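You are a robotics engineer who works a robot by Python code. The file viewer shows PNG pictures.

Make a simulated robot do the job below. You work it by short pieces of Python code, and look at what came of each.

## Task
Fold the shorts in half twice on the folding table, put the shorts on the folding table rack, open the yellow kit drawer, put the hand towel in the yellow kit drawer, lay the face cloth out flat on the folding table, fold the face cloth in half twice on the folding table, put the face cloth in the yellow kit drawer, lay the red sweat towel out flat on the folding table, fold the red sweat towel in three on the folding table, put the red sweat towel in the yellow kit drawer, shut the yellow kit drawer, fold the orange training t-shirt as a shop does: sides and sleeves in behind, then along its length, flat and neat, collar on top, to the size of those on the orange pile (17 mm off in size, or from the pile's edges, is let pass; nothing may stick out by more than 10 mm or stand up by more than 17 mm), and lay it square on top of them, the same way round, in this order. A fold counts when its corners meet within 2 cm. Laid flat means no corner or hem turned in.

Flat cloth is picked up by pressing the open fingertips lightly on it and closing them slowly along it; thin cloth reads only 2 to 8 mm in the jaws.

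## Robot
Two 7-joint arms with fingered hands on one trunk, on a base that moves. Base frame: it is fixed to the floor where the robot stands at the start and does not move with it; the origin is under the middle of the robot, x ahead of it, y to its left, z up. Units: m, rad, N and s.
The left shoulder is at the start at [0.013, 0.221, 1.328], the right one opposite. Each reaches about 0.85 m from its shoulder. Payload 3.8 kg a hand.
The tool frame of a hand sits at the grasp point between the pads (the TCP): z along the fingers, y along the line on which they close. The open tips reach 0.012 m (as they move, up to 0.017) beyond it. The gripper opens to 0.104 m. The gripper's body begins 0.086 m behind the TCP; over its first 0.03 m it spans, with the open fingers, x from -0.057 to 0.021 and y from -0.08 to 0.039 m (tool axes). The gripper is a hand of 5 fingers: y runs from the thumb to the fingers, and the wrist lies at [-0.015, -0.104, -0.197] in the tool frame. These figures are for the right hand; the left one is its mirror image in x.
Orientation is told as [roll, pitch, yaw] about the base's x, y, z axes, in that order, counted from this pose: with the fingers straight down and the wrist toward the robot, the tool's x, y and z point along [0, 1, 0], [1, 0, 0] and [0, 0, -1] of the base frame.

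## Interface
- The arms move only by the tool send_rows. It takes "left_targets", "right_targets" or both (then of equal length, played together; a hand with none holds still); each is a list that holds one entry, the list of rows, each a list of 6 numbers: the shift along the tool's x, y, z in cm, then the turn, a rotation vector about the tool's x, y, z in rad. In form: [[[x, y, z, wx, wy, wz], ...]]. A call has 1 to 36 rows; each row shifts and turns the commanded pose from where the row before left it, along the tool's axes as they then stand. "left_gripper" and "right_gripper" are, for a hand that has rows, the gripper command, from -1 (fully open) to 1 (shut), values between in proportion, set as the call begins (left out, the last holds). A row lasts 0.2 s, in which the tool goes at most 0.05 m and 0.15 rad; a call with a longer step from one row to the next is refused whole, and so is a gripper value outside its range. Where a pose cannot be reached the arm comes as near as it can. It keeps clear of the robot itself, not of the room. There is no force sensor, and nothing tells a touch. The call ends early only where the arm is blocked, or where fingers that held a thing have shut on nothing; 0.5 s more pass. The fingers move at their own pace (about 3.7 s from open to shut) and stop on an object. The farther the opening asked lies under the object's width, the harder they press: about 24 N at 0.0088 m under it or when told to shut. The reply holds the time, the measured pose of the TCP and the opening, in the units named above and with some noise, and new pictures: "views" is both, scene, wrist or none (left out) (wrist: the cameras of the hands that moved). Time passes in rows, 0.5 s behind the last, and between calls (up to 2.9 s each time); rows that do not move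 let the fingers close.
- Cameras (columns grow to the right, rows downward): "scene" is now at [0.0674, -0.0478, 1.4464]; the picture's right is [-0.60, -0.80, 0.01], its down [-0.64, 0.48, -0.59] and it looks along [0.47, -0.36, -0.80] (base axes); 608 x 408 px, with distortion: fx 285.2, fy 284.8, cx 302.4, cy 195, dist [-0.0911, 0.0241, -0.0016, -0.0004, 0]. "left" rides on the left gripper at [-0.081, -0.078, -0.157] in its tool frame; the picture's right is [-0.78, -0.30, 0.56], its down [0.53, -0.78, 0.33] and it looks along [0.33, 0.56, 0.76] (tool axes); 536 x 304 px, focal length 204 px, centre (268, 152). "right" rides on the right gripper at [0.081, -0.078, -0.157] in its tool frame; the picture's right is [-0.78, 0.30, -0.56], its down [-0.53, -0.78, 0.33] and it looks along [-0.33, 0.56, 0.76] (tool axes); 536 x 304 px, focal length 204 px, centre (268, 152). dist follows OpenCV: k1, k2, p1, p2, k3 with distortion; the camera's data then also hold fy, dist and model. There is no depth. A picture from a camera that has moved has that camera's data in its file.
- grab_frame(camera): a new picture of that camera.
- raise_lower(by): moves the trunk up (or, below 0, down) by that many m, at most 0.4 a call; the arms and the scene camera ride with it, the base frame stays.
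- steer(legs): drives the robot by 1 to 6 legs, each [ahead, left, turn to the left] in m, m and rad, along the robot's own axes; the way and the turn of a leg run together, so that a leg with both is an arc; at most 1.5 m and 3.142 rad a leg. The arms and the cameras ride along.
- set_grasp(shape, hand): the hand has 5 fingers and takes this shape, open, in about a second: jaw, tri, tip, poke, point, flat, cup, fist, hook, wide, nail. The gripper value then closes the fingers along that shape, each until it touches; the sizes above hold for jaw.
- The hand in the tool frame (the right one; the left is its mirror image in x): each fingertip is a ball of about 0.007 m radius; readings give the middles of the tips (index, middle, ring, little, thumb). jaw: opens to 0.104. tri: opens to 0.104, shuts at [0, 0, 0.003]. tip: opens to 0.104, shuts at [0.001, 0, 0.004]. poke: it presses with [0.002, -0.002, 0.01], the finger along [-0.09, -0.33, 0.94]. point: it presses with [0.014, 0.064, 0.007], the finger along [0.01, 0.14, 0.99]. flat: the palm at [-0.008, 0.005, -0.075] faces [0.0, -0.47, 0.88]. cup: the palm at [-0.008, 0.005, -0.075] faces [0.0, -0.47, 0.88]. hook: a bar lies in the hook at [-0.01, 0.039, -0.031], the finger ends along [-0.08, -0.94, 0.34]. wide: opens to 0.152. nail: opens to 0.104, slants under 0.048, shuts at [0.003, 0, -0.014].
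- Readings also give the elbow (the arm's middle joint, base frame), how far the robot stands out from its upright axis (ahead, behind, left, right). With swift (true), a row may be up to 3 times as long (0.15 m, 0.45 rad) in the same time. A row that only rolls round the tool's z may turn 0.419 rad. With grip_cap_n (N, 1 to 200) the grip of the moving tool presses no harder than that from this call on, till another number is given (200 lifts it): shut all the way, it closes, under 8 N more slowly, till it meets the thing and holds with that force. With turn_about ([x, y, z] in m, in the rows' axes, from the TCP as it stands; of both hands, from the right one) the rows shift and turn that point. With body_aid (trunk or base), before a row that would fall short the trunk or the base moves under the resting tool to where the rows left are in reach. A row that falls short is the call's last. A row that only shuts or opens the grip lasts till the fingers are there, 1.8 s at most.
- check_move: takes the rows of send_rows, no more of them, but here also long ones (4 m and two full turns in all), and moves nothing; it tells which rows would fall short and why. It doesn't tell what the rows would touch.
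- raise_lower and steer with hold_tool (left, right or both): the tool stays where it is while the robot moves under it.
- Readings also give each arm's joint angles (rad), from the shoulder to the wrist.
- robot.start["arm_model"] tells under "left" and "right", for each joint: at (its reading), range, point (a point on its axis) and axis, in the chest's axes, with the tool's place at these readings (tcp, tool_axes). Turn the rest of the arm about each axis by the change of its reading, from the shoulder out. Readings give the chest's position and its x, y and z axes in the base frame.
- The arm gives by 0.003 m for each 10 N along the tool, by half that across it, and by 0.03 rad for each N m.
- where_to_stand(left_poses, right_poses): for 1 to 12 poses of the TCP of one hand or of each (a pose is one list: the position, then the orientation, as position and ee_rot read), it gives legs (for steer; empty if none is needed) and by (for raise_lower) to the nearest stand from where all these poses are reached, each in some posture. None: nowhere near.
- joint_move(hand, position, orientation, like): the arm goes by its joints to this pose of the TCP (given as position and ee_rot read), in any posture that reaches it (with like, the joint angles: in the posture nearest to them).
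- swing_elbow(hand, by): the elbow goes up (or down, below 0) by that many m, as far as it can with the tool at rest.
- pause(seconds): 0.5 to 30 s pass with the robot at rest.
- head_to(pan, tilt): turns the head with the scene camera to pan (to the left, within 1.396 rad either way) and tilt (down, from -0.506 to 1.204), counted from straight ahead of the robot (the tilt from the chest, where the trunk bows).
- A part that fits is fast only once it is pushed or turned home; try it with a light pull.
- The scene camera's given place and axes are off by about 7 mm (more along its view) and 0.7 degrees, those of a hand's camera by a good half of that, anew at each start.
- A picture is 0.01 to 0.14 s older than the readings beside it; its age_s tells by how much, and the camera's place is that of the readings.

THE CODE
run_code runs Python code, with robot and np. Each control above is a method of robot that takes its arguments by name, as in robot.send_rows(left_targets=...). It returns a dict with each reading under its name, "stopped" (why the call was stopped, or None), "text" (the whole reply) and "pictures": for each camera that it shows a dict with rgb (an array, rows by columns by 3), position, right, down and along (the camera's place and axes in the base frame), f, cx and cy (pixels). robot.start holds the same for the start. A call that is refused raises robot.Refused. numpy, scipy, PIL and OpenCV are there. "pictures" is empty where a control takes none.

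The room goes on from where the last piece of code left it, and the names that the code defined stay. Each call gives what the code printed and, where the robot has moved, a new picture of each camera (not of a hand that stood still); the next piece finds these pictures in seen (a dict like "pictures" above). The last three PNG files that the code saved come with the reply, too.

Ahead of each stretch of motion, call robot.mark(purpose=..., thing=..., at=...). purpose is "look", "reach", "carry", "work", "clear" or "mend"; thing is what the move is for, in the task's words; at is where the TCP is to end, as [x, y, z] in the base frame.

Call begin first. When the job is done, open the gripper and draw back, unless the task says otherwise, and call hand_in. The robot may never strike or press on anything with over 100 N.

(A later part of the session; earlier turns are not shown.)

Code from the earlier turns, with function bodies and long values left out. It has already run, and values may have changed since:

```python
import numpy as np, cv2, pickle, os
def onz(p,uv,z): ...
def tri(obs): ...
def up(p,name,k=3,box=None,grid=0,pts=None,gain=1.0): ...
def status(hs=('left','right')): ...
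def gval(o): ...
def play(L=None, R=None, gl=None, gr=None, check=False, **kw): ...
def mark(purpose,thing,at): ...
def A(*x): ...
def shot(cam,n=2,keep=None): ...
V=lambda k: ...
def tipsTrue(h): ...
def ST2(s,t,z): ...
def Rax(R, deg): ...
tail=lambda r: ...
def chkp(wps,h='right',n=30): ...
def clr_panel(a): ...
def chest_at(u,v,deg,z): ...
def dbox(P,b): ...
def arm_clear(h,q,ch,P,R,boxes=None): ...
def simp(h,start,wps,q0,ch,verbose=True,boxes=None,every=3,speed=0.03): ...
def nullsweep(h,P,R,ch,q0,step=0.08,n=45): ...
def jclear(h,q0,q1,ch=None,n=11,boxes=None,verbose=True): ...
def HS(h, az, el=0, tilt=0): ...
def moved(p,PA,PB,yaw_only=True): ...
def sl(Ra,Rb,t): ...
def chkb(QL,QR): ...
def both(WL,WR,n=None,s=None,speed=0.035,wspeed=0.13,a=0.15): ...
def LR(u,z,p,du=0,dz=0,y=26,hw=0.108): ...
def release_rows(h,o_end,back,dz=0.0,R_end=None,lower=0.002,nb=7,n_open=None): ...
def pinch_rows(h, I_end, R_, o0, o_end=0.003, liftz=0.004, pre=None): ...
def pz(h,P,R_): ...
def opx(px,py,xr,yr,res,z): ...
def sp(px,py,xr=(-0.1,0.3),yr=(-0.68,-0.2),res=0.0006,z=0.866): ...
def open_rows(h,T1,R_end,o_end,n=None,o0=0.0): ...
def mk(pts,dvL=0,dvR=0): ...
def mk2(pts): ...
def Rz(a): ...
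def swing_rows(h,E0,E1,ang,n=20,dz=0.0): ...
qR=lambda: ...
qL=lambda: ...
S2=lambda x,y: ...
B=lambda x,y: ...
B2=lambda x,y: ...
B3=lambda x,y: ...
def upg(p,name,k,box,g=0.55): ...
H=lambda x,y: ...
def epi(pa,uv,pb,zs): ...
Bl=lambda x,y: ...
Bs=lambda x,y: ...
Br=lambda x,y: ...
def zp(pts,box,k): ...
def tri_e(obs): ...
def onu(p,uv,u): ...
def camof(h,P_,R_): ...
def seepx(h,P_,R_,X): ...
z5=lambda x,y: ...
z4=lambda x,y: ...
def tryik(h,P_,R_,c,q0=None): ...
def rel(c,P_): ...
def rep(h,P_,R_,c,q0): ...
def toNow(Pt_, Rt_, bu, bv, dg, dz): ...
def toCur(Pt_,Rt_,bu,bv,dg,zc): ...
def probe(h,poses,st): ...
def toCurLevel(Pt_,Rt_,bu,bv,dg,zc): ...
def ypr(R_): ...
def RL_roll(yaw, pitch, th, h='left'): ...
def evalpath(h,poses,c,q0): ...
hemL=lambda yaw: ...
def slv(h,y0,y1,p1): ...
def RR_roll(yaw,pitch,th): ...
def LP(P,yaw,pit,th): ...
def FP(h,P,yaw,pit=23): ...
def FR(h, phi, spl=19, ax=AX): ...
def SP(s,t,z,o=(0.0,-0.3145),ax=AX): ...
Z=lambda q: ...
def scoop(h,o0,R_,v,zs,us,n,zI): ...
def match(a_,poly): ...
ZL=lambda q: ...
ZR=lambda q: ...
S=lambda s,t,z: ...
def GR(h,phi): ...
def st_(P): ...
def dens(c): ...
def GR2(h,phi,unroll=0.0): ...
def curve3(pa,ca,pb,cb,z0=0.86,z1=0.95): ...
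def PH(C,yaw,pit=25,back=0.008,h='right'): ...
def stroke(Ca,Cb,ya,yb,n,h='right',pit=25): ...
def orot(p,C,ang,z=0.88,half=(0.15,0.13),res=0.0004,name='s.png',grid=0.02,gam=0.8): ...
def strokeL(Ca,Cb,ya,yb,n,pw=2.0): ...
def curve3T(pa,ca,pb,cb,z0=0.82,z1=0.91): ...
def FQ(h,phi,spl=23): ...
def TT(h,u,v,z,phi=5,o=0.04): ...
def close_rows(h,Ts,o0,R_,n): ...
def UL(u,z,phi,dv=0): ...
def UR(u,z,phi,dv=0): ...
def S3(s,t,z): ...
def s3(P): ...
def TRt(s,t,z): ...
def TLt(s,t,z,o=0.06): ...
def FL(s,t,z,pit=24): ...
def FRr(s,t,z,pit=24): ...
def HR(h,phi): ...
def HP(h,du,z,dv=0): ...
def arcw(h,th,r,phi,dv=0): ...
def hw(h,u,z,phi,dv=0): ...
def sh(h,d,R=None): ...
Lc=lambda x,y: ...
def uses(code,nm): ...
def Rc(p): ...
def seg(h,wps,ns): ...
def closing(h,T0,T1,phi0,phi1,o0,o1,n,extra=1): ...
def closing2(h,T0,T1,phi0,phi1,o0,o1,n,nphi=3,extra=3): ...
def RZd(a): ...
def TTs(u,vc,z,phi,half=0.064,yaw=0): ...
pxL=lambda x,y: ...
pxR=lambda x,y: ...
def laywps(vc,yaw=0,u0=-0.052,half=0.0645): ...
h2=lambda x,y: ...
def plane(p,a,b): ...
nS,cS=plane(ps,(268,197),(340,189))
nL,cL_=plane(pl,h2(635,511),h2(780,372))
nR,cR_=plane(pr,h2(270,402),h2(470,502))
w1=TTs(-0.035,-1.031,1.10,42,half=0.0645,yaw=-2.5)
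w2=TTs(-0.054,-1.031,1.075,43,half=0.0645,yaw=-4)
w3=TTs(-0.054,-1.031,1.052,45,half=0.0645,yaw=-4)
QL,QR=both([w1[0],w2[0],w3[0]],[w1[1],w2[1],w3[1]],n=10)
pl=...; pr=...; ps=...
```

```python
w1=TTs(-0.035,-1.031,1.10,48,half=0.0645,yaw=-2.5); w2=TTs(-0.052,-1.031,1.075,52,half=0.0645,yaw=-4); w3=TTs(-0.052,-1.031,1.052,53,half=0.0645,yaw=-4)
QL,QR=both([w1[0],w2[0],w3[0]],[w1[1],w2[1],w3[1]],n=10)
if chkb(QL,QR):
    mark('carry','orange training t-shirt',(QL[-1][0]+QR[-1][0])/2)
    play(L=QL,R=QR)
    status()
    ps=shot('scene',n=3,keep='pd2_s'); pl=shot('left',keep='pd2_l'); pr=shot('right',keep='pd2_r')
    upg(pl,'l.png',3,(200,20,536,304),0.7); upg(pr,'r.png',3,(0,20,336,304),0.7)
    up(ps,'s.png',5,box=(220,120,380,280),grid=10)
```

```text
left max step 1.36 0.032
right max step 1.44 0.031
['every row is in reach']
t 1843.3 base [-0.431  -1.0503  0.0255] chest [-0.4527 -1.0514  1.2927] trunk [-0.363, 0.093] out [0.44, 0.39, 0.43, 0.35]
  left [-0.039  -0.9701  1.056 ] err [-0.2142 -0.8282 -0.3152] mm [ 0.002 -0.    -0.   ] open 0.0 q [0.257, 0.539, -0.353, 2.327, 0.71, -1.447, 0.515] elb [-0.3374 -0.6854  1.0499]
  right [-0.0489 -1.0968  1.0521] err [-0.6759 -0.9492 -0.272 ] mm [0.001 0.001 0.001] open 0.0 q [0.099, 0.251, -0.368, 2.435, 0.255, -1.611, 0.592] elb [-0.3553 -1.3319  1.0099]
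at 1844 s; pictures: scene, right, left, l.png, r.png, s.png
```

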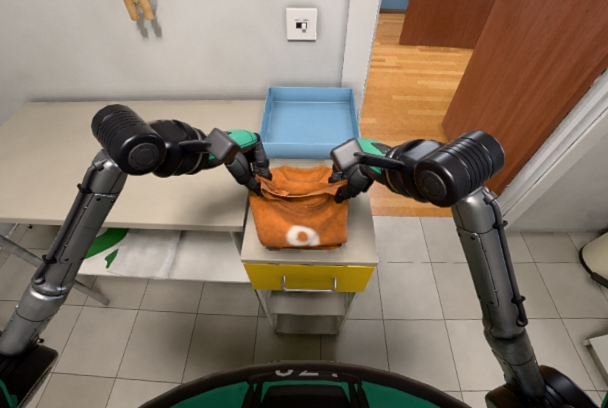

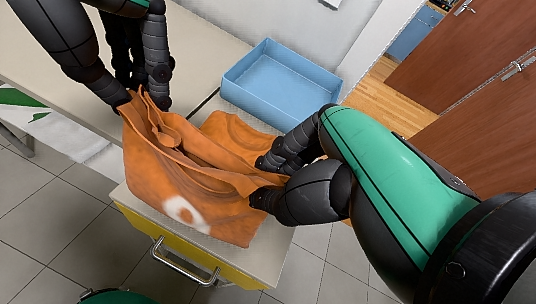

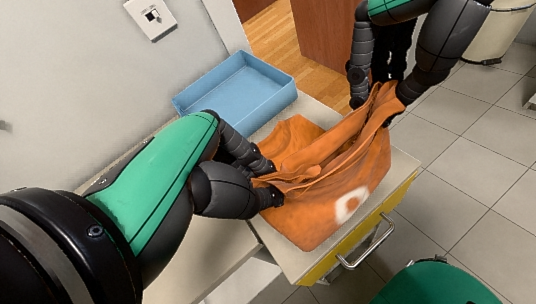

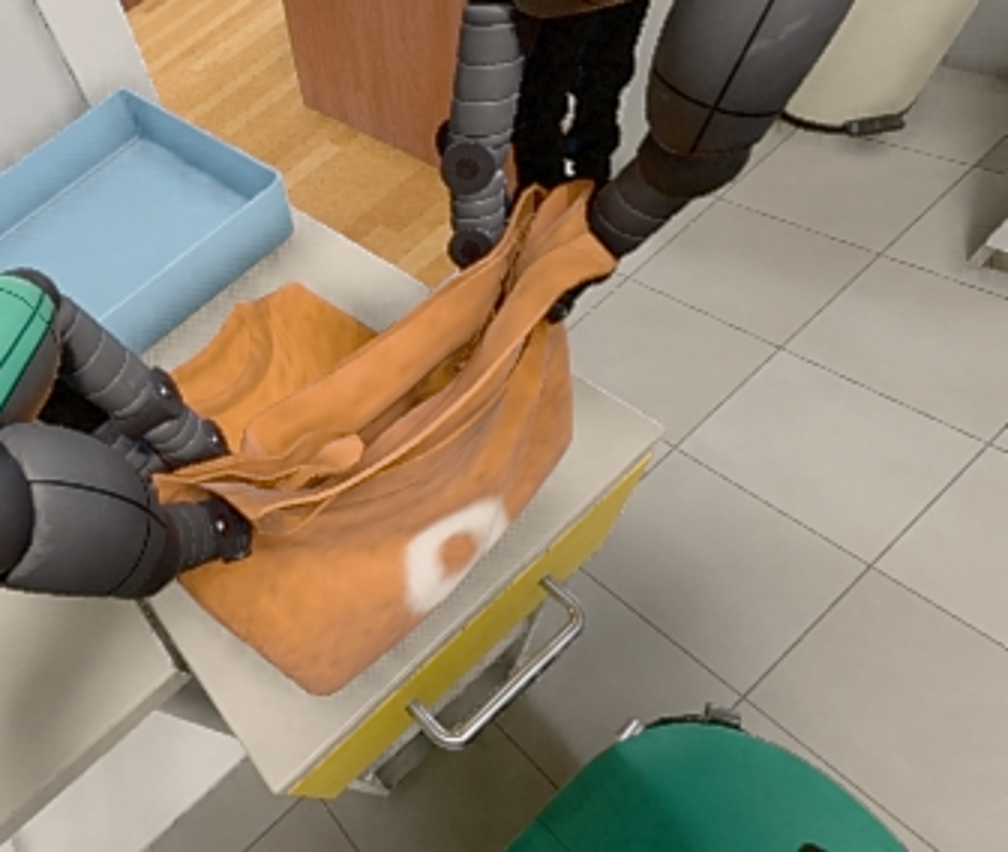

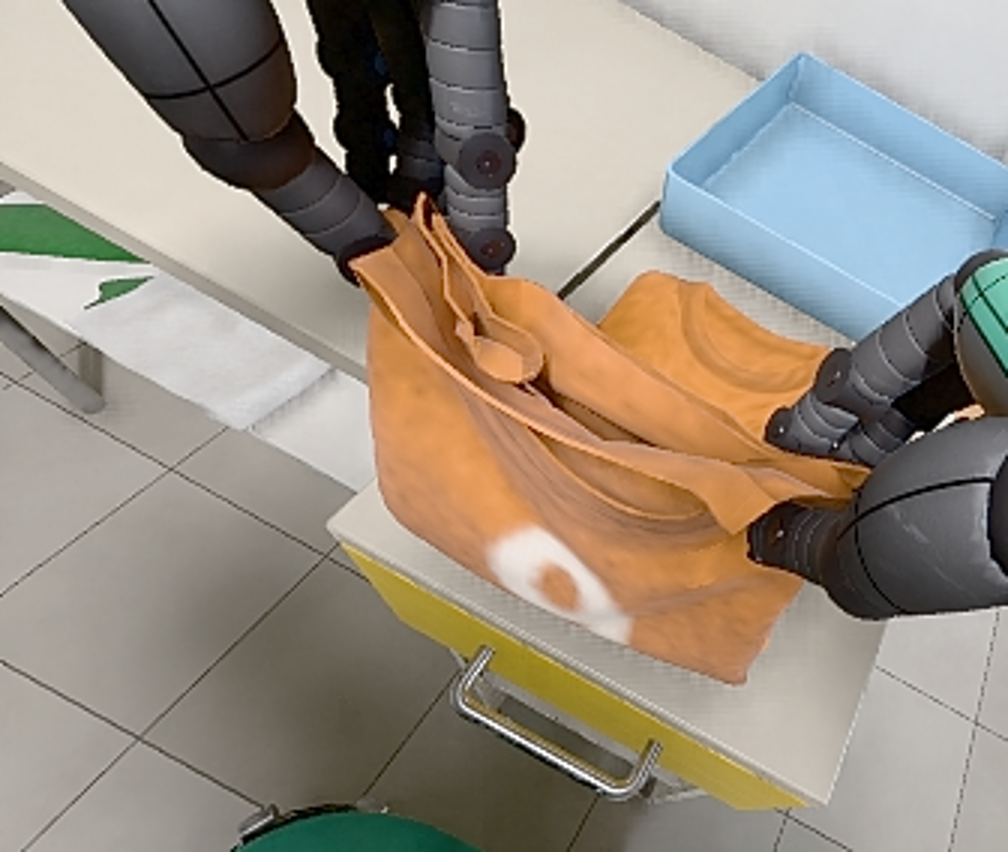

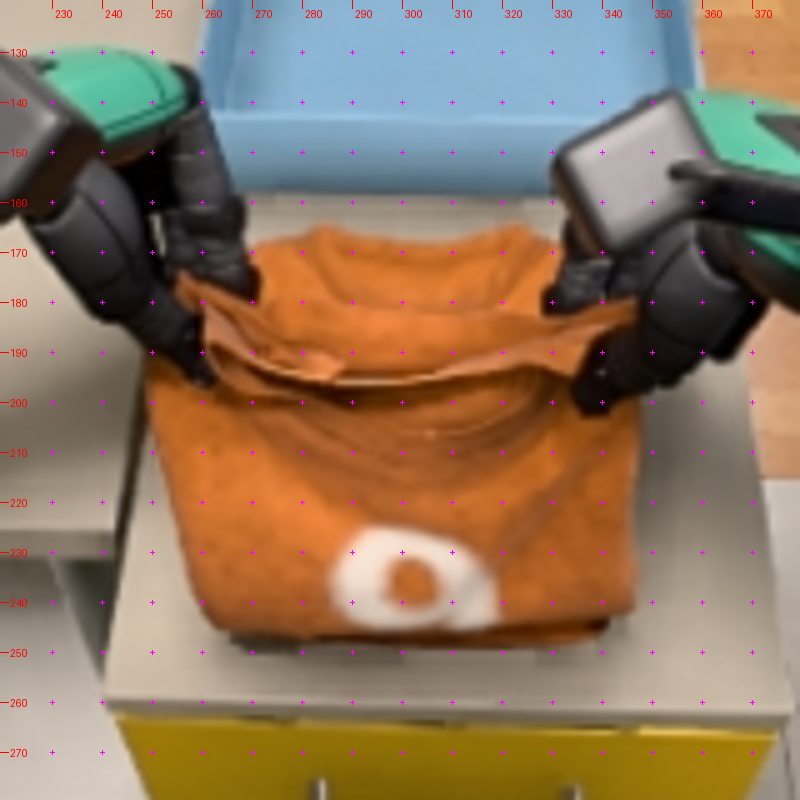

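```python
pl=V('pd2_l'); pr=V('pd2_r'); ps=V('pd2_s')
for nm,obs in (('botL s+l',[(ps,(262.5,244.5)),(pl,pxL(318,693))]),('botR s+r',[(ps,(346,242)),(pr,pxR(740,682))]),('botR s+l',[(ps,(346,241)),(pl,pxL(572,440))]),
   ('9 hole',[(ps,(302,236.3)),(pl,pxL(458,551)),(pr,pxR(558,587))]),
   ('pile tipL',[(ps,(284.5,165)),(pr,pxR(703,284))]),('pile tipR',[(ps,(323.5,165)),(pl,pxL(240,303))])):
    P,e=tri(obs); print(nm,np.round(P,4),np.round(e,1).tolist())
print(np.round(onz(ps,(284.5,165),0.898),4),np.round(onz(ps,(323.5,165),0.898),4),np.round(onz(pr,pxR(645,272),0.897),4),np.round(onz(pl,pxL(298,284),0.897),4))
```

```text
botL s+l [-0.069  -0.9562  0.9041] [[-0.7, 0.3], [0.5, -1.1]]
botR s+r [-0.0628 -1.1252  0.9133] [[-0.0, -0.0], [0.1, 0.0]]
botR s+l [-0.0668 -1.1239  0.9257] [[0.2, -0.2], [0.1, 0.4]]
9 hole [-0.0754 -1.0382  0.9545] [[0.1, 0.0], [-0.1, -0.0], [-0.2, -0.0]]
pile tipL [ 0.1587 -0.9863  0.8976] [[0.0, 0.4], [0.2, -0.5]]
pile tipR [ 0.169  -1.0848  0.8904] [[-0.0, 0.2], [-0.1, -0.3]]
[ 0.1598 -0.9862  0.898 ] [ 0.1626 -1.0844  0.898 ] [ 0.1408 -0.9503  0.897 ] [ 0.1418 -1.1211  0.897 ]
at 1844 s; pictures: none, as the robot has not moved
```

```python
W=[TTs(-0.012,-1.032,1.052,57,yaw=-3.5,half=0.0645),TTs(0.04,-1.034,1.025,65,yaw=-3,half=0.0645),TTs(0.08,-1.035,0.98,74,yaw=-2,half=0.0645),TTs(0.097,-1.0355,0.95,80,yaw=-1.5,half=0.0645)]
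QL,QR=both([w[0] for w in W],[w[1] for w in W],n=15)
if chkb(QL,QR):
    mark('carry','orange training t-shirt',(QL[-1][0]+QR[-1][0])/2)
    play(L=QL,R=QR)
    status()
    ps=shot('scene',n=3,keep='pd3_s'); pl=shot('left',keep='pd3_l'); pr=shot('right',keep='pd3_r')
    upg(pl,'l.png',3,(200,20,536,304),0.7); upg(pr,'r.png',3,(0,20,336,304),0.7)
    up(ps,'s.png',5,box=(220,120,380,280),grid=10)
```

```text
left max step 1.61 0.045
right max step 1.64 0.045
['every row is in reach']
t 1847.0 base [-0.431  -1.0503  0.0255] chest [-0.4528 -1.0514  1.293 ] trunk [-0.363, 0.093] out [0.62, 0.39, 0.36, 0.34]
  left [ 0.1078 -0.9743  0.95  ] err [-0.314  -0.9894  0.1942] mm [-0.003 -0.     0.001] open 0.0 q [0.784, 0.218, -0.511, 1.192, 0.834, -1.48, 0.288] elb [-0.2034 -0.7735  1.101 ]
  right [ 0.1034 -1.1007  0.9461] err [-0.245  -0.5603 -0.1887] mm [ 0.003 -0.003  0.001] open 0.0 q [0.66, 0.206, -0.417, 1.347, 0.691, -1.496, 0.456] elb [-0.2122 -1.3139  1.0771]
at 1849 s; pictures: scene, right, left, l.png, r.png, s.png
```

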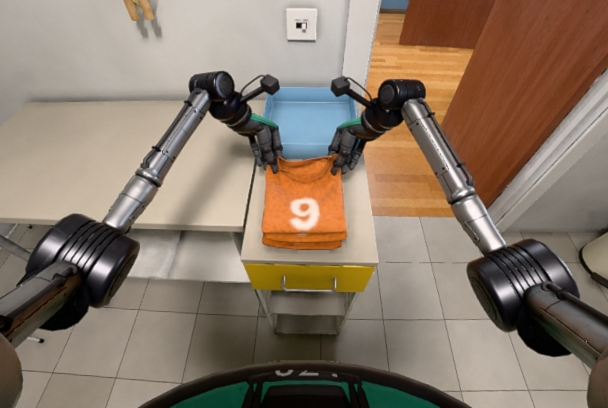

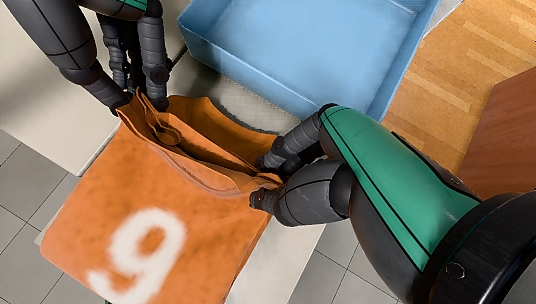

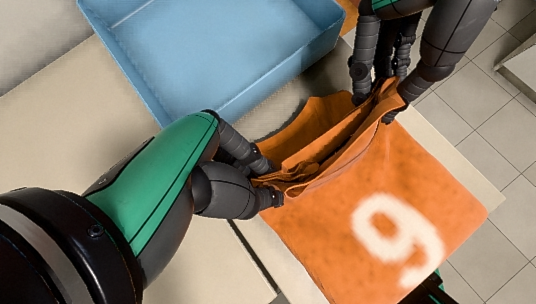

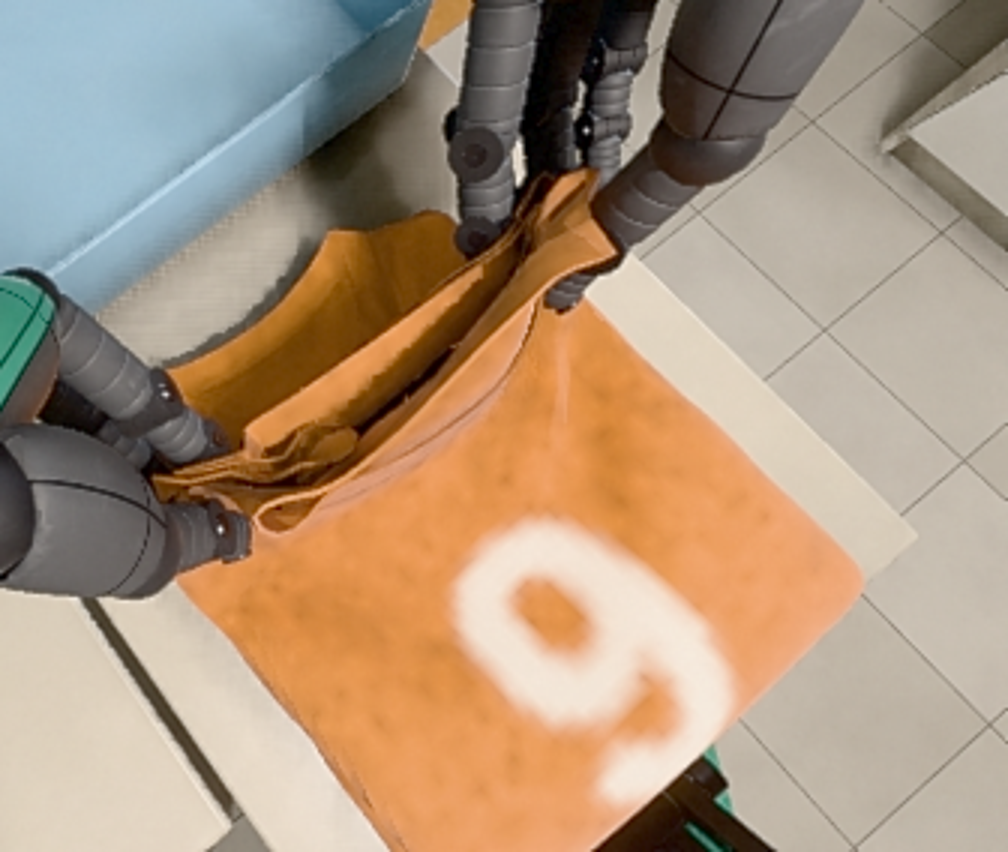

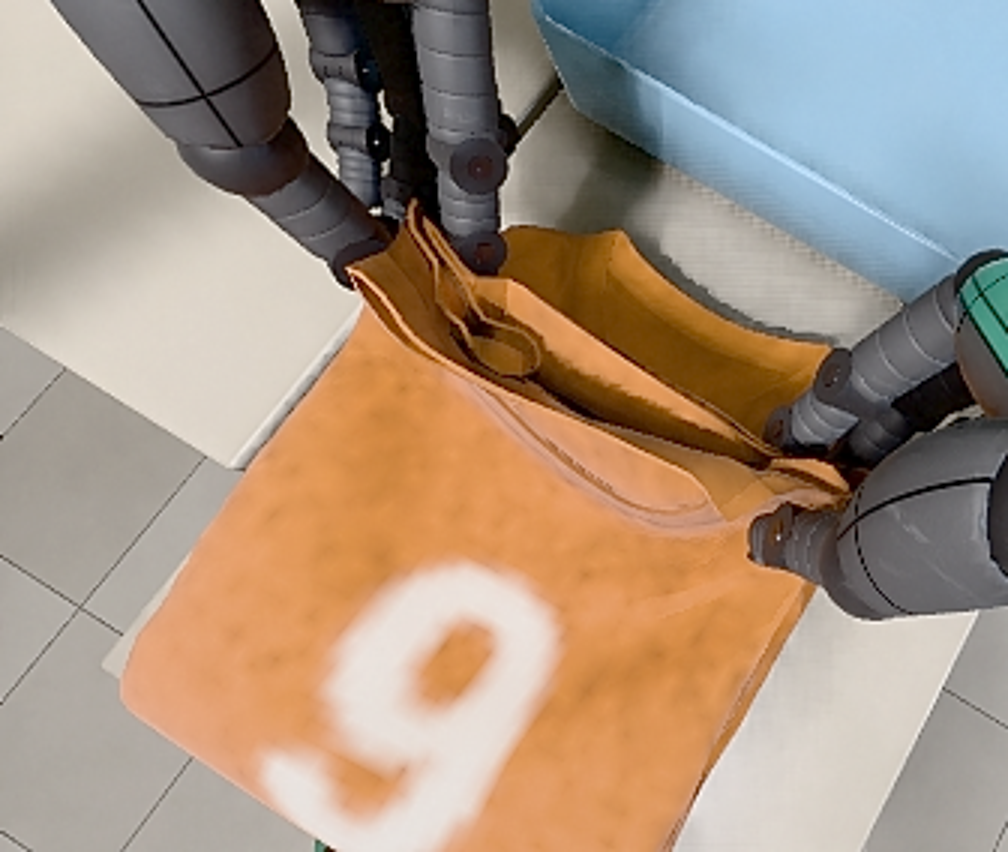

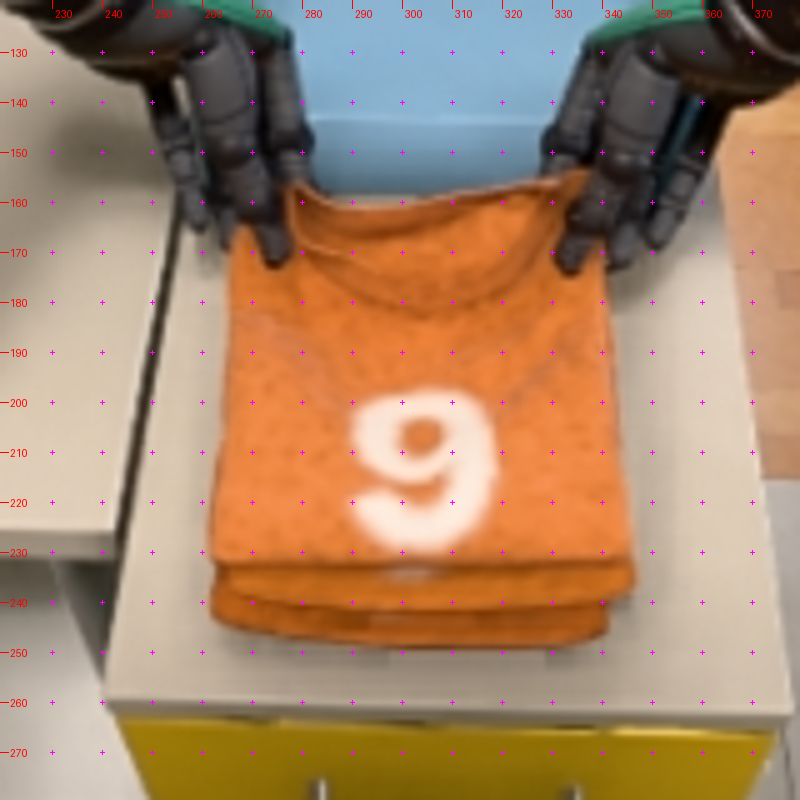

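```python
pl=V('pd3_l'); pr=V('pd3_r'); ps=V('pd3_s')
for nm,obs in (('nearL',[(ps,(262,231)),(pr,pxR(124,700))]),('nearR',[(ps,(345.5,230.5)),(pl,pxL(863,583))]),
   ('9 hole',[(ps,(304,207)),(pl,pxL(548,613)),(pr,pxR(455,663))]),
   ('tipL',[(pl,pxL(252,517)),(pr,pxR(347,270))]),
   ('pile tipL',[(pr,pxR(622,231)),(pl,pxL(163,368))]),('pile tipR',[(pl,pxL(330,231)),(pr,pxR(830,348))])):
    P,e=tri(obs); print(nm,np.round(P,4),np.round(e,1).tolist())
for px in ((304,232),(304,241.5),(304,249)):
    print(px,[np.round(onz(ps,px,z_)[0],4) for z_ in (0.87,0.89,0.91,0.915)])
print(np.round(onz(pr,pxR(622,231),0.896),4),np.round(onz(pl,pxL(330,231),0.896),4))
for h in ('left','right'): print(h,np.round(tipsTrue(h),3))
orot(ps,A(0.05,-1.038,0),0,z=0.918,half=(0.15,0.13),name='s.png')
```

```text
nearL [-0.0459 -0.9577  0.9181] [[0.9, 0.5], [-2.0, -1.6]]
nearR [-0.0408 -1.1249  0.9219] [[0.1, -0.1], [-0.1, 0.2]]
9 hole [ 0.0129 -1.0392  0.9245] [[-0.1, 0.1], [0.2, -0.4], [-0.3, -0.1]]
tipL [ 0.0967 -0.9807  0.9854] [[-0.3, -0.4], [-0.3, 0.4]]
pile tipL [ 0.1656 -0.9896  0.8974] [[-0.5, 0.7], [-0.5, -0.7]]
pile tipR [ 0.1721 -1.0857  0.8857] [[-0.1, -0.3], [-0.2, 0.2]]
(304, 232) [np.float64(-0.0163), np.float64(-0.028), np.float64(-0.0397), np.float64(-0.0426)]
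(304, 241.5) [np.float64(-0.0401), np.float64(-0.0509), np.float64(-0.0618), np.float64(-0.0645)]
(304, 249) [np.float64(-0.0582), np.float64(-0.0684), np.float64(-0.0785), np.float64(-0.0811)]
[ 0.1671 -0.9889  0.896 ] [ 0.1687 -1.0813  0.896 ]
left [[ 0.112 -0.982  0.943]
 [ 0.112 -0.963  0.937]
 [ 0.11  -0.948  0.938]
 [ 0.119 -0.932  0.942]
 [ 0.096 -0.971  0.947]]
right [[ 0.109 -1.09   0.945]
 [ 0.11  -1.108  0.936]
 [ 0.105 -1.126  0.937]
 [ 0.113 -1.144  0.943]
 [ 0.094 -1.103  0.949]]
at 1849 s; pictures: s.png
```

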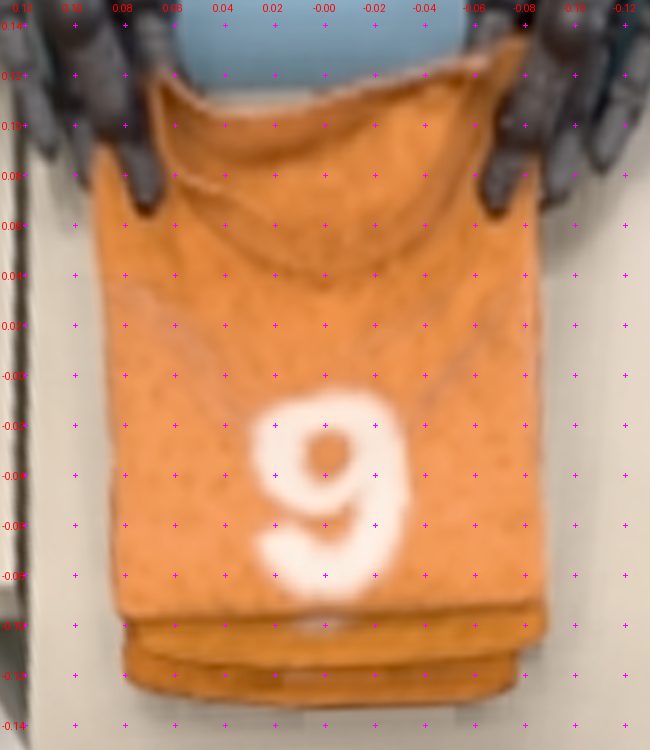

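```python
W=[TTs(0.103,-1.035,0.935,84,yaw=-1.0,half=0.0645),TTs(0.106,-1.035,0.925,86,yaw=-0.5,half=0.0645)]
QL,QR=both([w[0] for w in W],[w[1] for w in W],n=4)
if chkb(QL,QR):
    mark('carry','orange training t-shirt',(QL[-1][0]+QR[-1][0])/2)
    play(L=QL,R=QR)
    status()
    ps=shot('scene',n=3,keep='pd4_s'); pl=shot('left',keep='pd4_l'); pr=shot('right',keep='pd4_r')
    upg(pl,'l.png',3,(200,20,536,304),0.7); upg(pr,'r.png',3,(0,20,336,304),0.7)
    up(ps,'s.png',5,box=(220,120,380,280),grid=10)
    for h in ('left','right'): print(h,np.round(tipsTrue(h),3))
```

```text
left max step 0.81 0.033
right max step 0.85 0.033
['every row is in reach']
t 1850.3 base [-0.431  -1.0503  0.0255] chest [-0.4524 -1.0511  1.2922] trunk [-0.363, 0.093] out [0.63, 0.39, 0.36, 0.33]
  left [ 0.1161 -0.9736  0.9251] err [-0.0683 -0.3657  0.8268] mm [ 0.003 -0.003  0.003] open 0.0 q [0.869, 0.152, -0.524, 0.949, 0.841, -1.471, 0.244] elb [-0.1853 -0.7928  1.117 ]
  right [ 0.1118 -1.0989  0.92  ] err [-0.5952 -0.6022  0.3799] mm [0.004 0.    0.003] open 0.0 q [0.768, 0.187, -0.487, 1.105, 0.789, -1.464, 0.407] elb [-0.1905 -1.3055  1.0961]
left [[ 0.119 -0.981  0.918]
 [ 0.118 -0.962  0.912]
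 [ 0.117 -0.947  0.913]
 [ 0.126 -0.931  0.917]
 [ 0.104 -0.97   0.923]]
right [[ 0.118 -1.088  0.919]
 [ 0.117 -1.106  0.91 ]
 [ 0.113 -1.124  0.911]
 [ 0.122 -1.142  0.915]
 [ 0.103 -1.101  0.926]]
at 1851 s; pictures: scene, right, left, l.png, r.png, s.png
```

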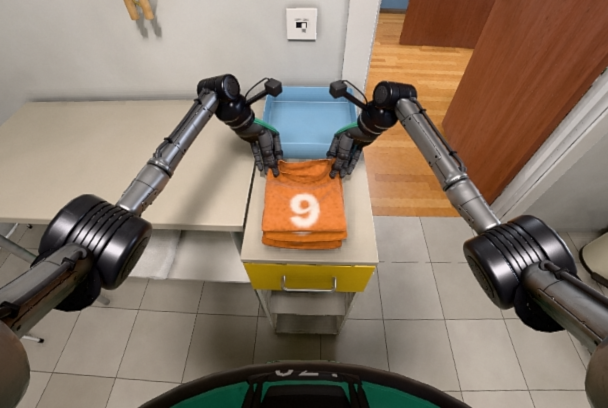

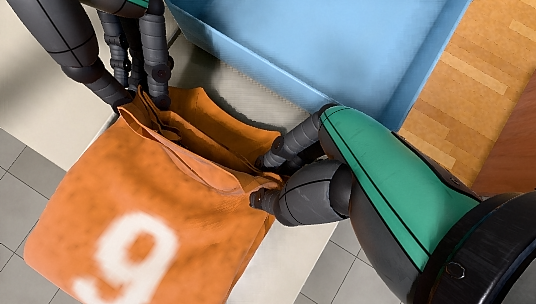

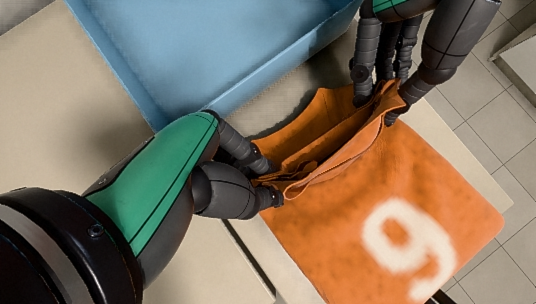

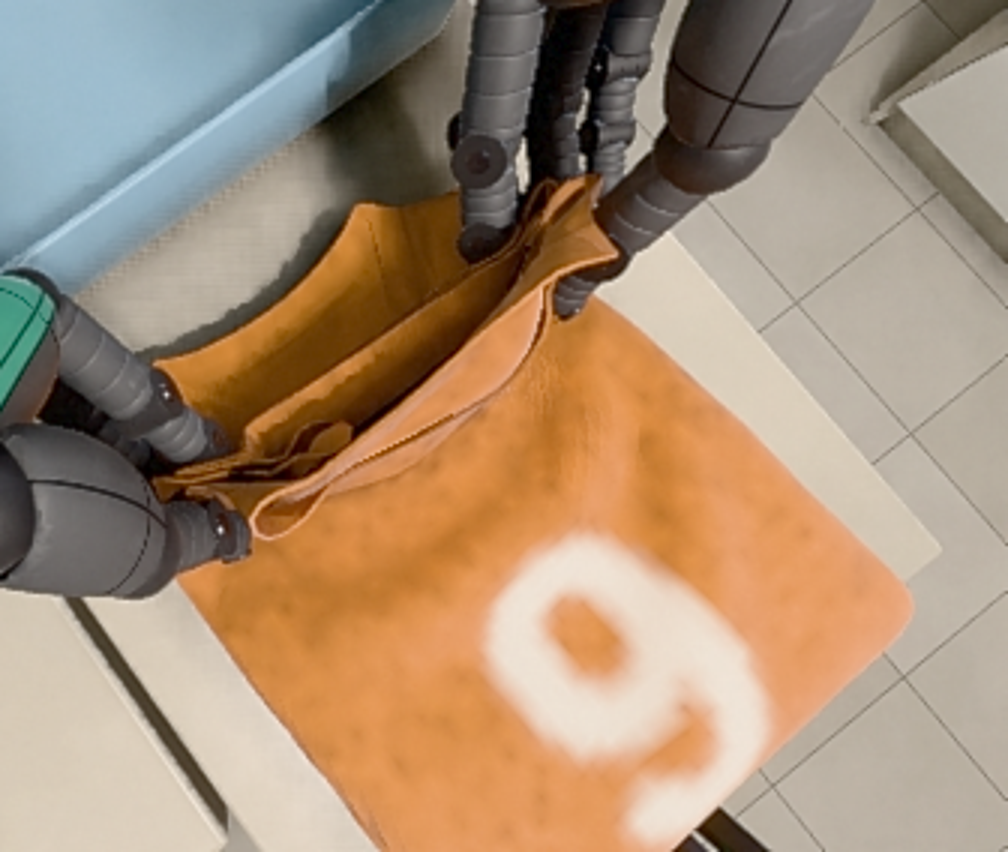

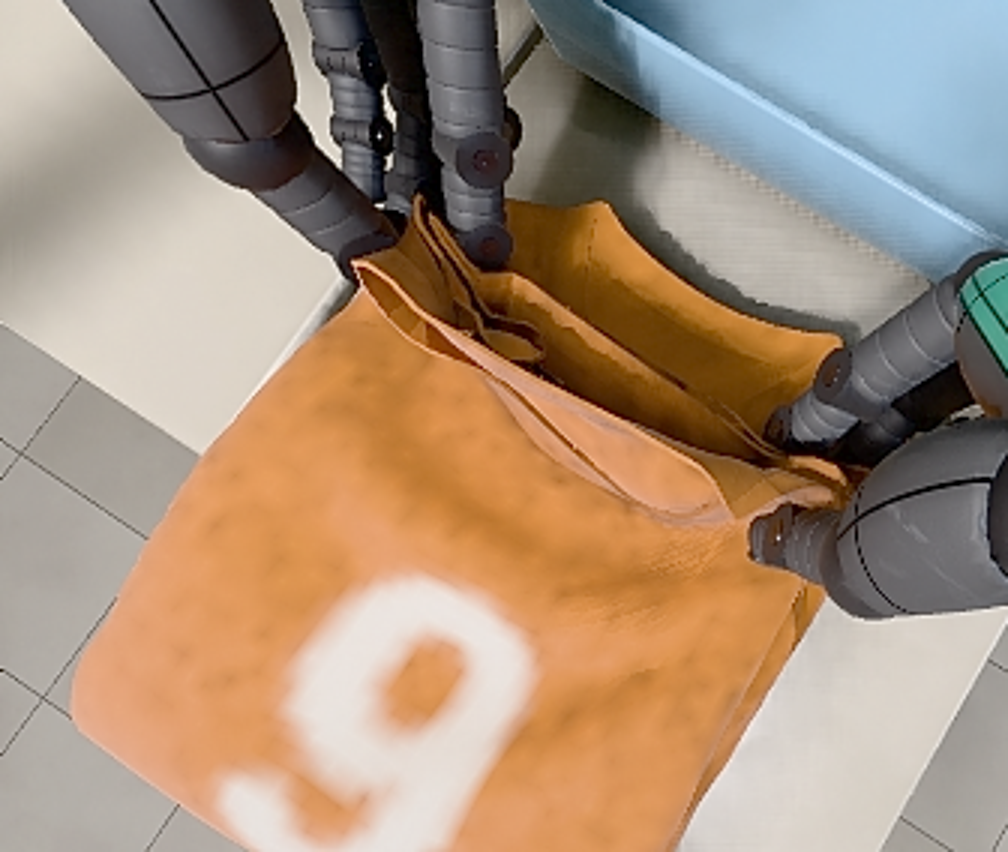

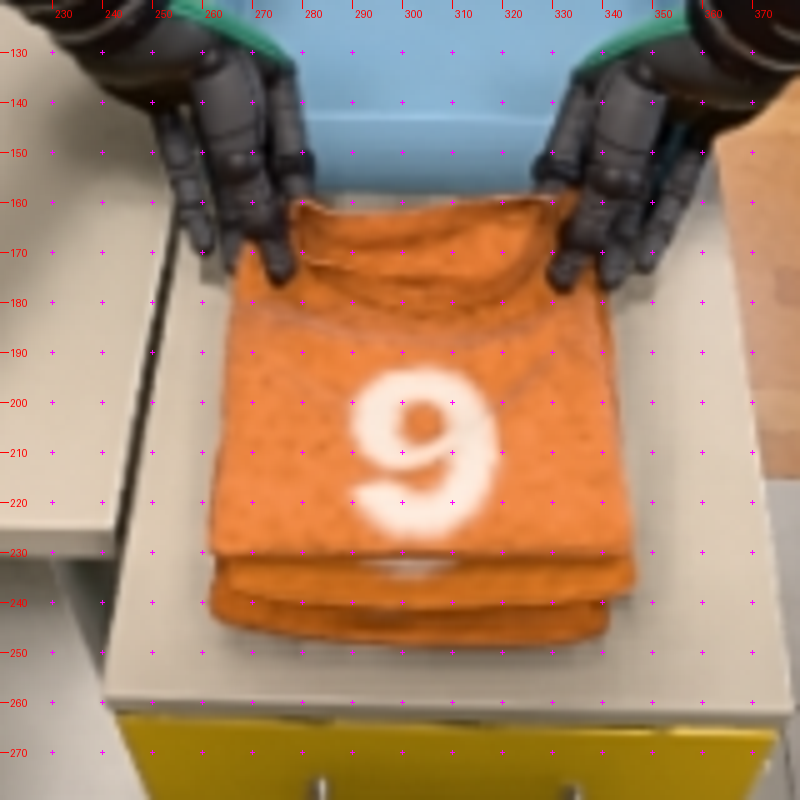

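```python
We=TTs(0.12,-1.035,0.94,83,yaw=-0.5)
QL=open_rows('left',A(0.016,0.003,0.019),We[0][1],0.046)
QR=open_rows('right',A(0.017,-0.003,0.018),We[1][1],0.046)
for h,Q in (('left',QL),('right',QR)):
    s_=1 if h=='right' else -1
    for k,q in enumerate(Q):
        o=min(0.046,0.0056*(k+1)); P,R_=q
        print(h,k,'mid',np.round(P+R_@A(-0.011*s_,0.007+o/2,0.004),3),'thumb',np.round(P+R_@A(0,-0.008-o/2,0.003),3))
print(chkb(QL,QR))
```

```text
left 0 mid [ 0.126 -0.967  0.913] thumb [ 0.108 -0.971  0.928]
left 1 mid [ 0.131 -0.968  0.912] thumb [ 0.109 -0.971  0.93 ]
left 2 mid [ 0.137 -0.969  0.912] thumb [ 0.11  -0.971  0.931]
left 3 mid [ 0.143 -0.97   0.911] thumb [ 0.111 -0.97   0.933]
left 4 mid [ 0.149 -0.971  0.91 ] thumb [ 0.112 -0.97   0.935]
left 5 mid [ 0.155 -0.973  0.91 ] thumb [ 0.113 -0.97   0.937]
left 6 mid [ 0.162 -0.974  0.91 ] thumb [ 0.115 -0.969  0.939]
left 7 mid [ 0.168 -0.975  0.909] thumb [ 0.116 -0.969  0.94 ]
left 8 mid [ 0.172 -0.975  0.911] thumb [ 0.119 -0.969  0.942]
left 9 mid [ 0.174 -0.975  0.913] thumb [ 0.12  -0.969  0.944]
right 0 mid [ 0.121 -1.105  0.909] thumb [ 0.104 -1.099  0.924]
right 1 mid [ 0.127 -1.105  0.908] thumb [ 0.105 -1.1    0.926]
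right 2 mid [ 0.133 -1.104  0.908] thumb [ 0.106 -1.1    0.928]
right 3 mid [ 0.139 -1.104  0.908] thumb [ 0.107 -1.101  0.93 ]
right 4 mid [ 0.145 -1.103  0.907] thumb [ 0.108 -1.101  0.932]
right 5 mid [ 0.152 -1.102  0.907] thumb [ 0.109 -1.102  0.934]
right 6 mid [ 0.158 -1.102  0.907] thumb [ 0.111 -1.102  0.935]
right 7 mid [ 0.165 -1.101  0.906] thumb [ 0.113 -1.102  0.937]
right 8 mid [ 0.169 -1.101  0.907] thumb [ 0.115 -1.102  0.938]
right 9 mid [ 0.171 -1.101  0.909] thumb [ 0.117 -1.103  0.94 ]
left max step 0.42 0.005
right max step 0.43 0.005
['every row is in reach']
True
at 1851 s; pictures: scene
```

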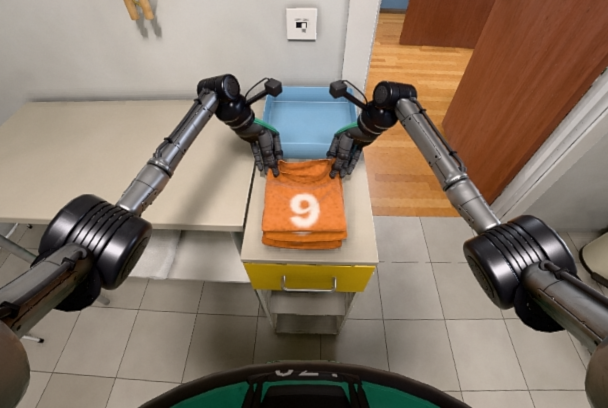

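```python
QL=open_rows('left',A(0.016,0.003,0.021),We[0][1],0.046)
QR=open_rows('right',A(0.017,-0.003,0.021),We[1][1],0.046)
mark('clear','orange training t-shirt',(QL[-1][0]+QR[-1][0])/2)
play(L=QL,R=QR,gl=gval(0.046),gr=gval(0.046))
status()
ps=shot('scene',n=3,keep='pd5_s'); pl=shot('left',keep='pd5_l'); pr=shot('right',keep='pd5_r')
upg(pl,'l.png',3,(200,20,536,304),0.7); upg(pr,'r.png',3,(0,20,336,304),0.7)
up(ps,'s.png',5,box=(220,120,380,280),grid=10)
for h in ('left','right'): print(h,np.round(tipsTrue(h),3))
```

```text
t 1853.0 base [-0.431  -1.0503  0.0255] chest [-0.4525 -1.0511  1.2921] trunk [-0.363, 0.093] out [0.66, 0.39, 0.36, 0.32]
  left [ 0.1488 -0.9767  0.9353] err [ 0.05  -0.768  0.201] mm [0.003 0.003 0.002] open 0.0472 q [0.984, 0.091, -0.52, 0.754, 0.834, -1.398, 0.166] elb [-0.1659 -0.8091  1.1449]
  right [ 0.146  -1.0988  0.9327] err [-0.0067 -0.7789  0.116 ] mm [ 0.    -0.003  0.004] open 0.0474 q [0.869, 0.148, -0.487, 0.96, 0.775, -1.407, 0.346] elb [-0.1711 -1.2935  1.118 ]
left [[ 0.173 -0.99   0.919]
 [ 0.174 -0.975  0.914]
 [ 0.178 -0.957  0.91 ]
 [ 0.187 -0.942  0.914]
 [ 0.12  -0.968  0.944]]
right [[ 0.173 -1.087  0.922]
 [ 0.173 -1.103  0.915]
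 [ 0.177 -1.118  0.912]
 [ 0.183 -1.136  0.916]
 [ 0.12  -1.105  0.946]]
at 1853 s; pictures: scene, right, left, l.png, r.png, s.png
```

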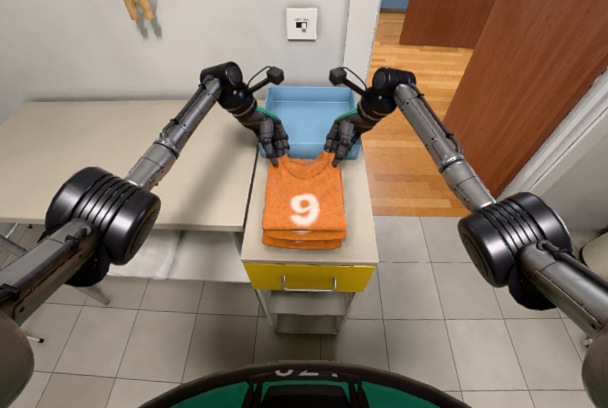

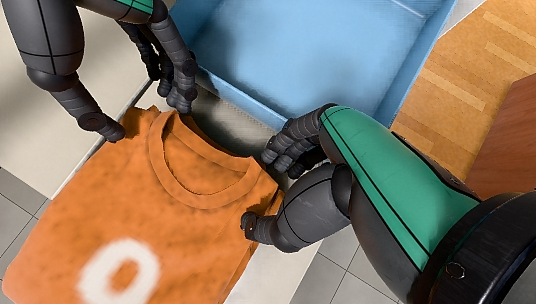

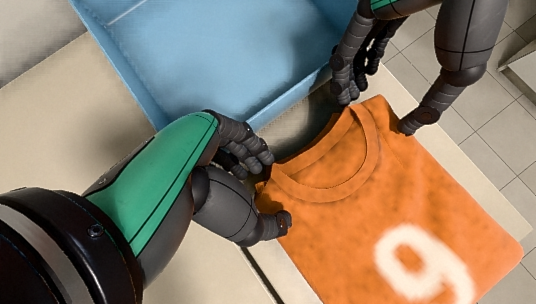

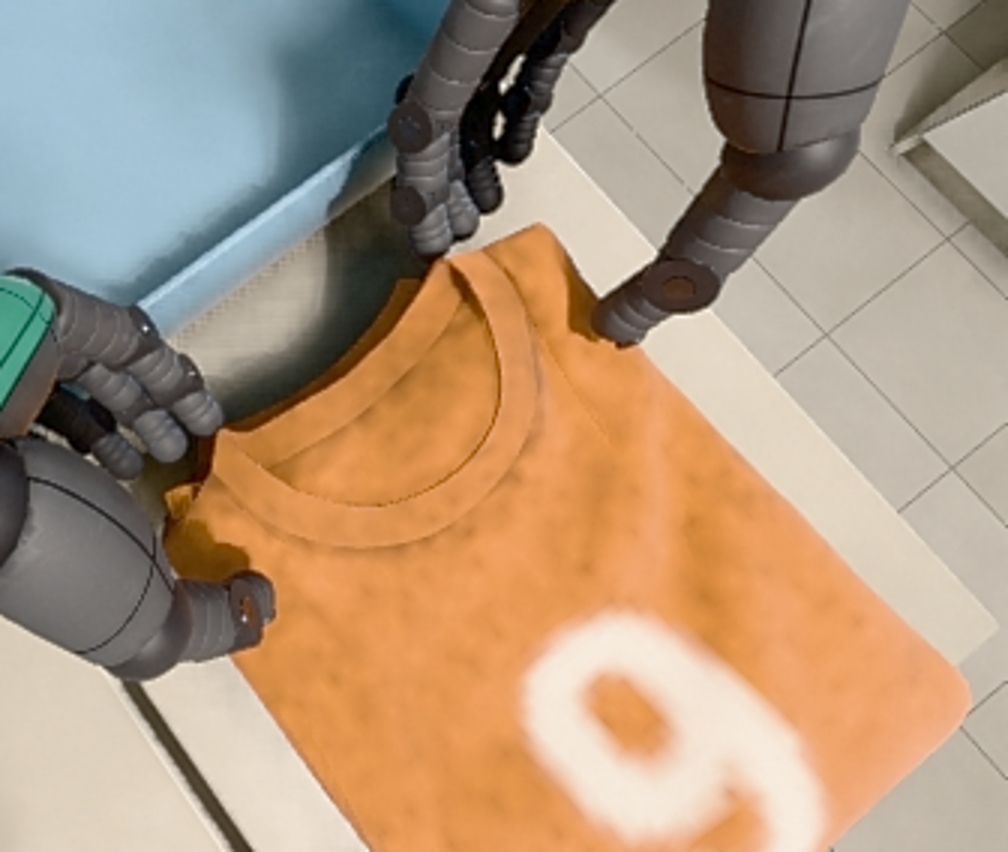

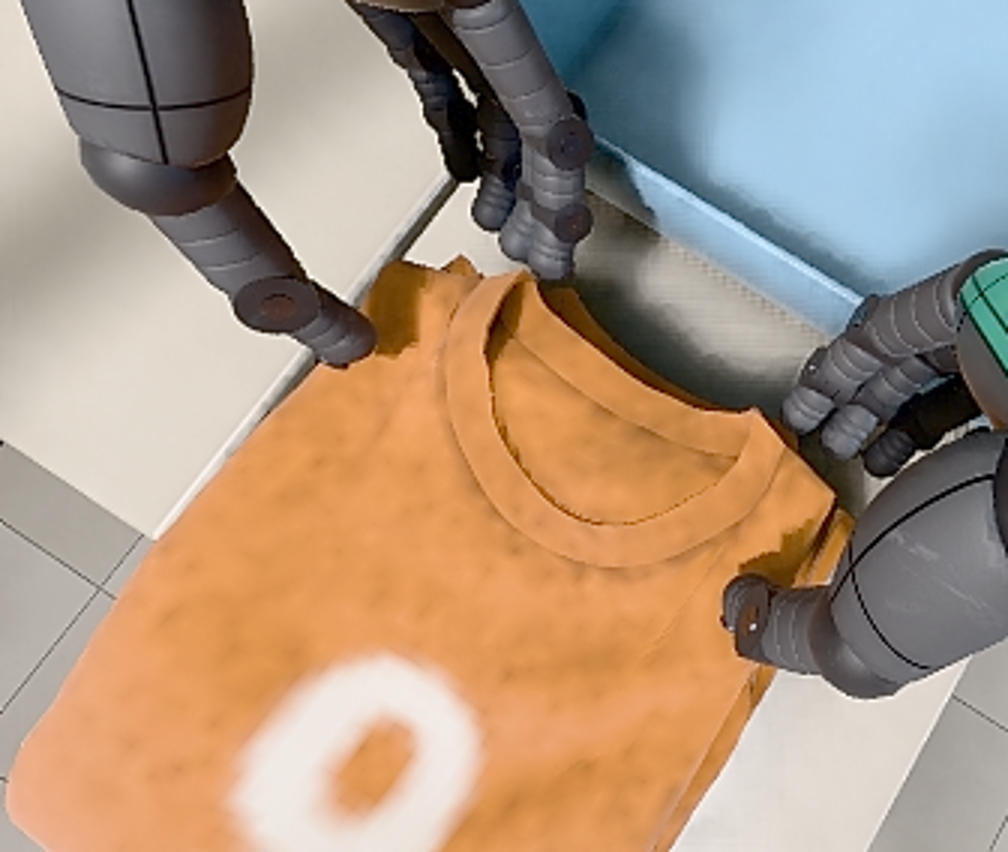

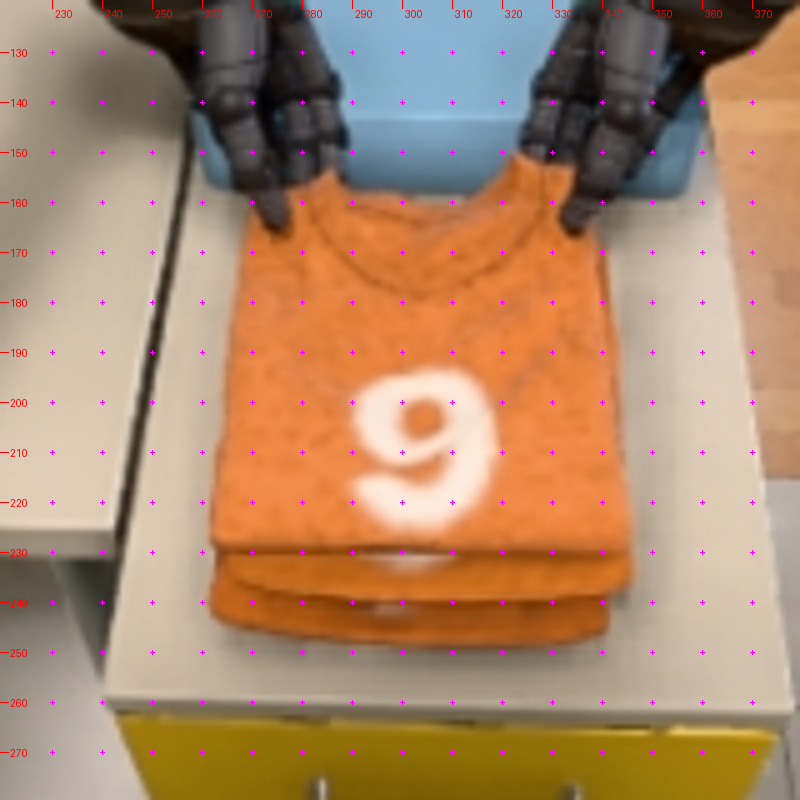

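```python
pl=V('pd5_l'); pr=V('pd5_r'); ps=V('pd5_s')
for nm,obs in (('tipL',[(pl,pxL(220,430)),(pr,pxR(527,270))]),('tipR',[(pl,pxL(443,258)),(pr,pxR(755,408))]),('shR',[(pl,pxL(540,223)),(pr,pxR(836,495))])):
    P,e=tri(obs); print(nm,np.round(P,4),np.round(e,1).tolist())
We=TTs(0.10,-1.035,1.0,68,half=0.10,yaw=1)
WL=[sh('left',(0.006,0.008,0.006)),sh('left',(0.008,0.022,0.04)),We[0]]
WR=[sh('right',(0.006,-0.008,0.006)),sh('right',(0.008,-0.022,0.04)),We[1]]
QL,QR=both(WL,WR,n=9)
if chkb(QL,QR):
    mark('clear','orange training t-shirt',(QL[-1][0]+QR[-1][0])/2)
    play(L=QL,R=QR)
    status()
    ps=shot('scene',n=4,keep='pd6_s'); pl=shot('left',n=3,keep='pd6_l'); pr=shot('right',n=3,keep='pd6_r')
    upg(pl,'l.png',3,(200,20,536,304),0.7); upg(pr,'r.png',3,(0,20,336,304),0.7)
    up(ps,'s.png',7,box=(245,140,365,270),grid=10)
```

```text
tipL [ 0.1655 -0.9916  0.9297] [[-0.5, -0.8], [-0.6, 0.8]]
tipR [ 0.1659 -1.0779  0.9432] [[-0.4, -0.5], [-0.4, 0.6]]
shR [ 0.157  -1.1111  0.9395] [[-0.5, -0.7], [-0.5, 0.8]]
left max step 1.75 0.058
right max step 1.77 0.058
['every row is in reach']
t 1855.2 base [-0.431  -1.0503  0.0255] chest [-0.4522 -1.0513  1.2921] trunk [-0.363, 0.093] out [0.62, 0.39, 0.38, 0.39]
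  left [ 0.1083 -0.9393  1.0021] err [ 0.0116 -1.4528 -0.1931] mm [ 0.004 -0.005  0.001] open 0.0472 q [0.674, 0.353, -0.431, 1.532, 0.803, -1.456, 0.342] elb [-0.232  -0.7338  1.086 ]
  right [ 0.1086 -1.134   0.9974] err [-0.1095 -1.1294  0.0773] mm [ 0.001 -0.001 -0.001] open 0.0474 q [0.623, 0.361, -0.414, 1.595, 0.745, -1.45, 0.44] elb [-0.2248 -1.3582  1.0769]
at 1855 s; pictures: scene, right, left, l.png, r.png, s.png
```

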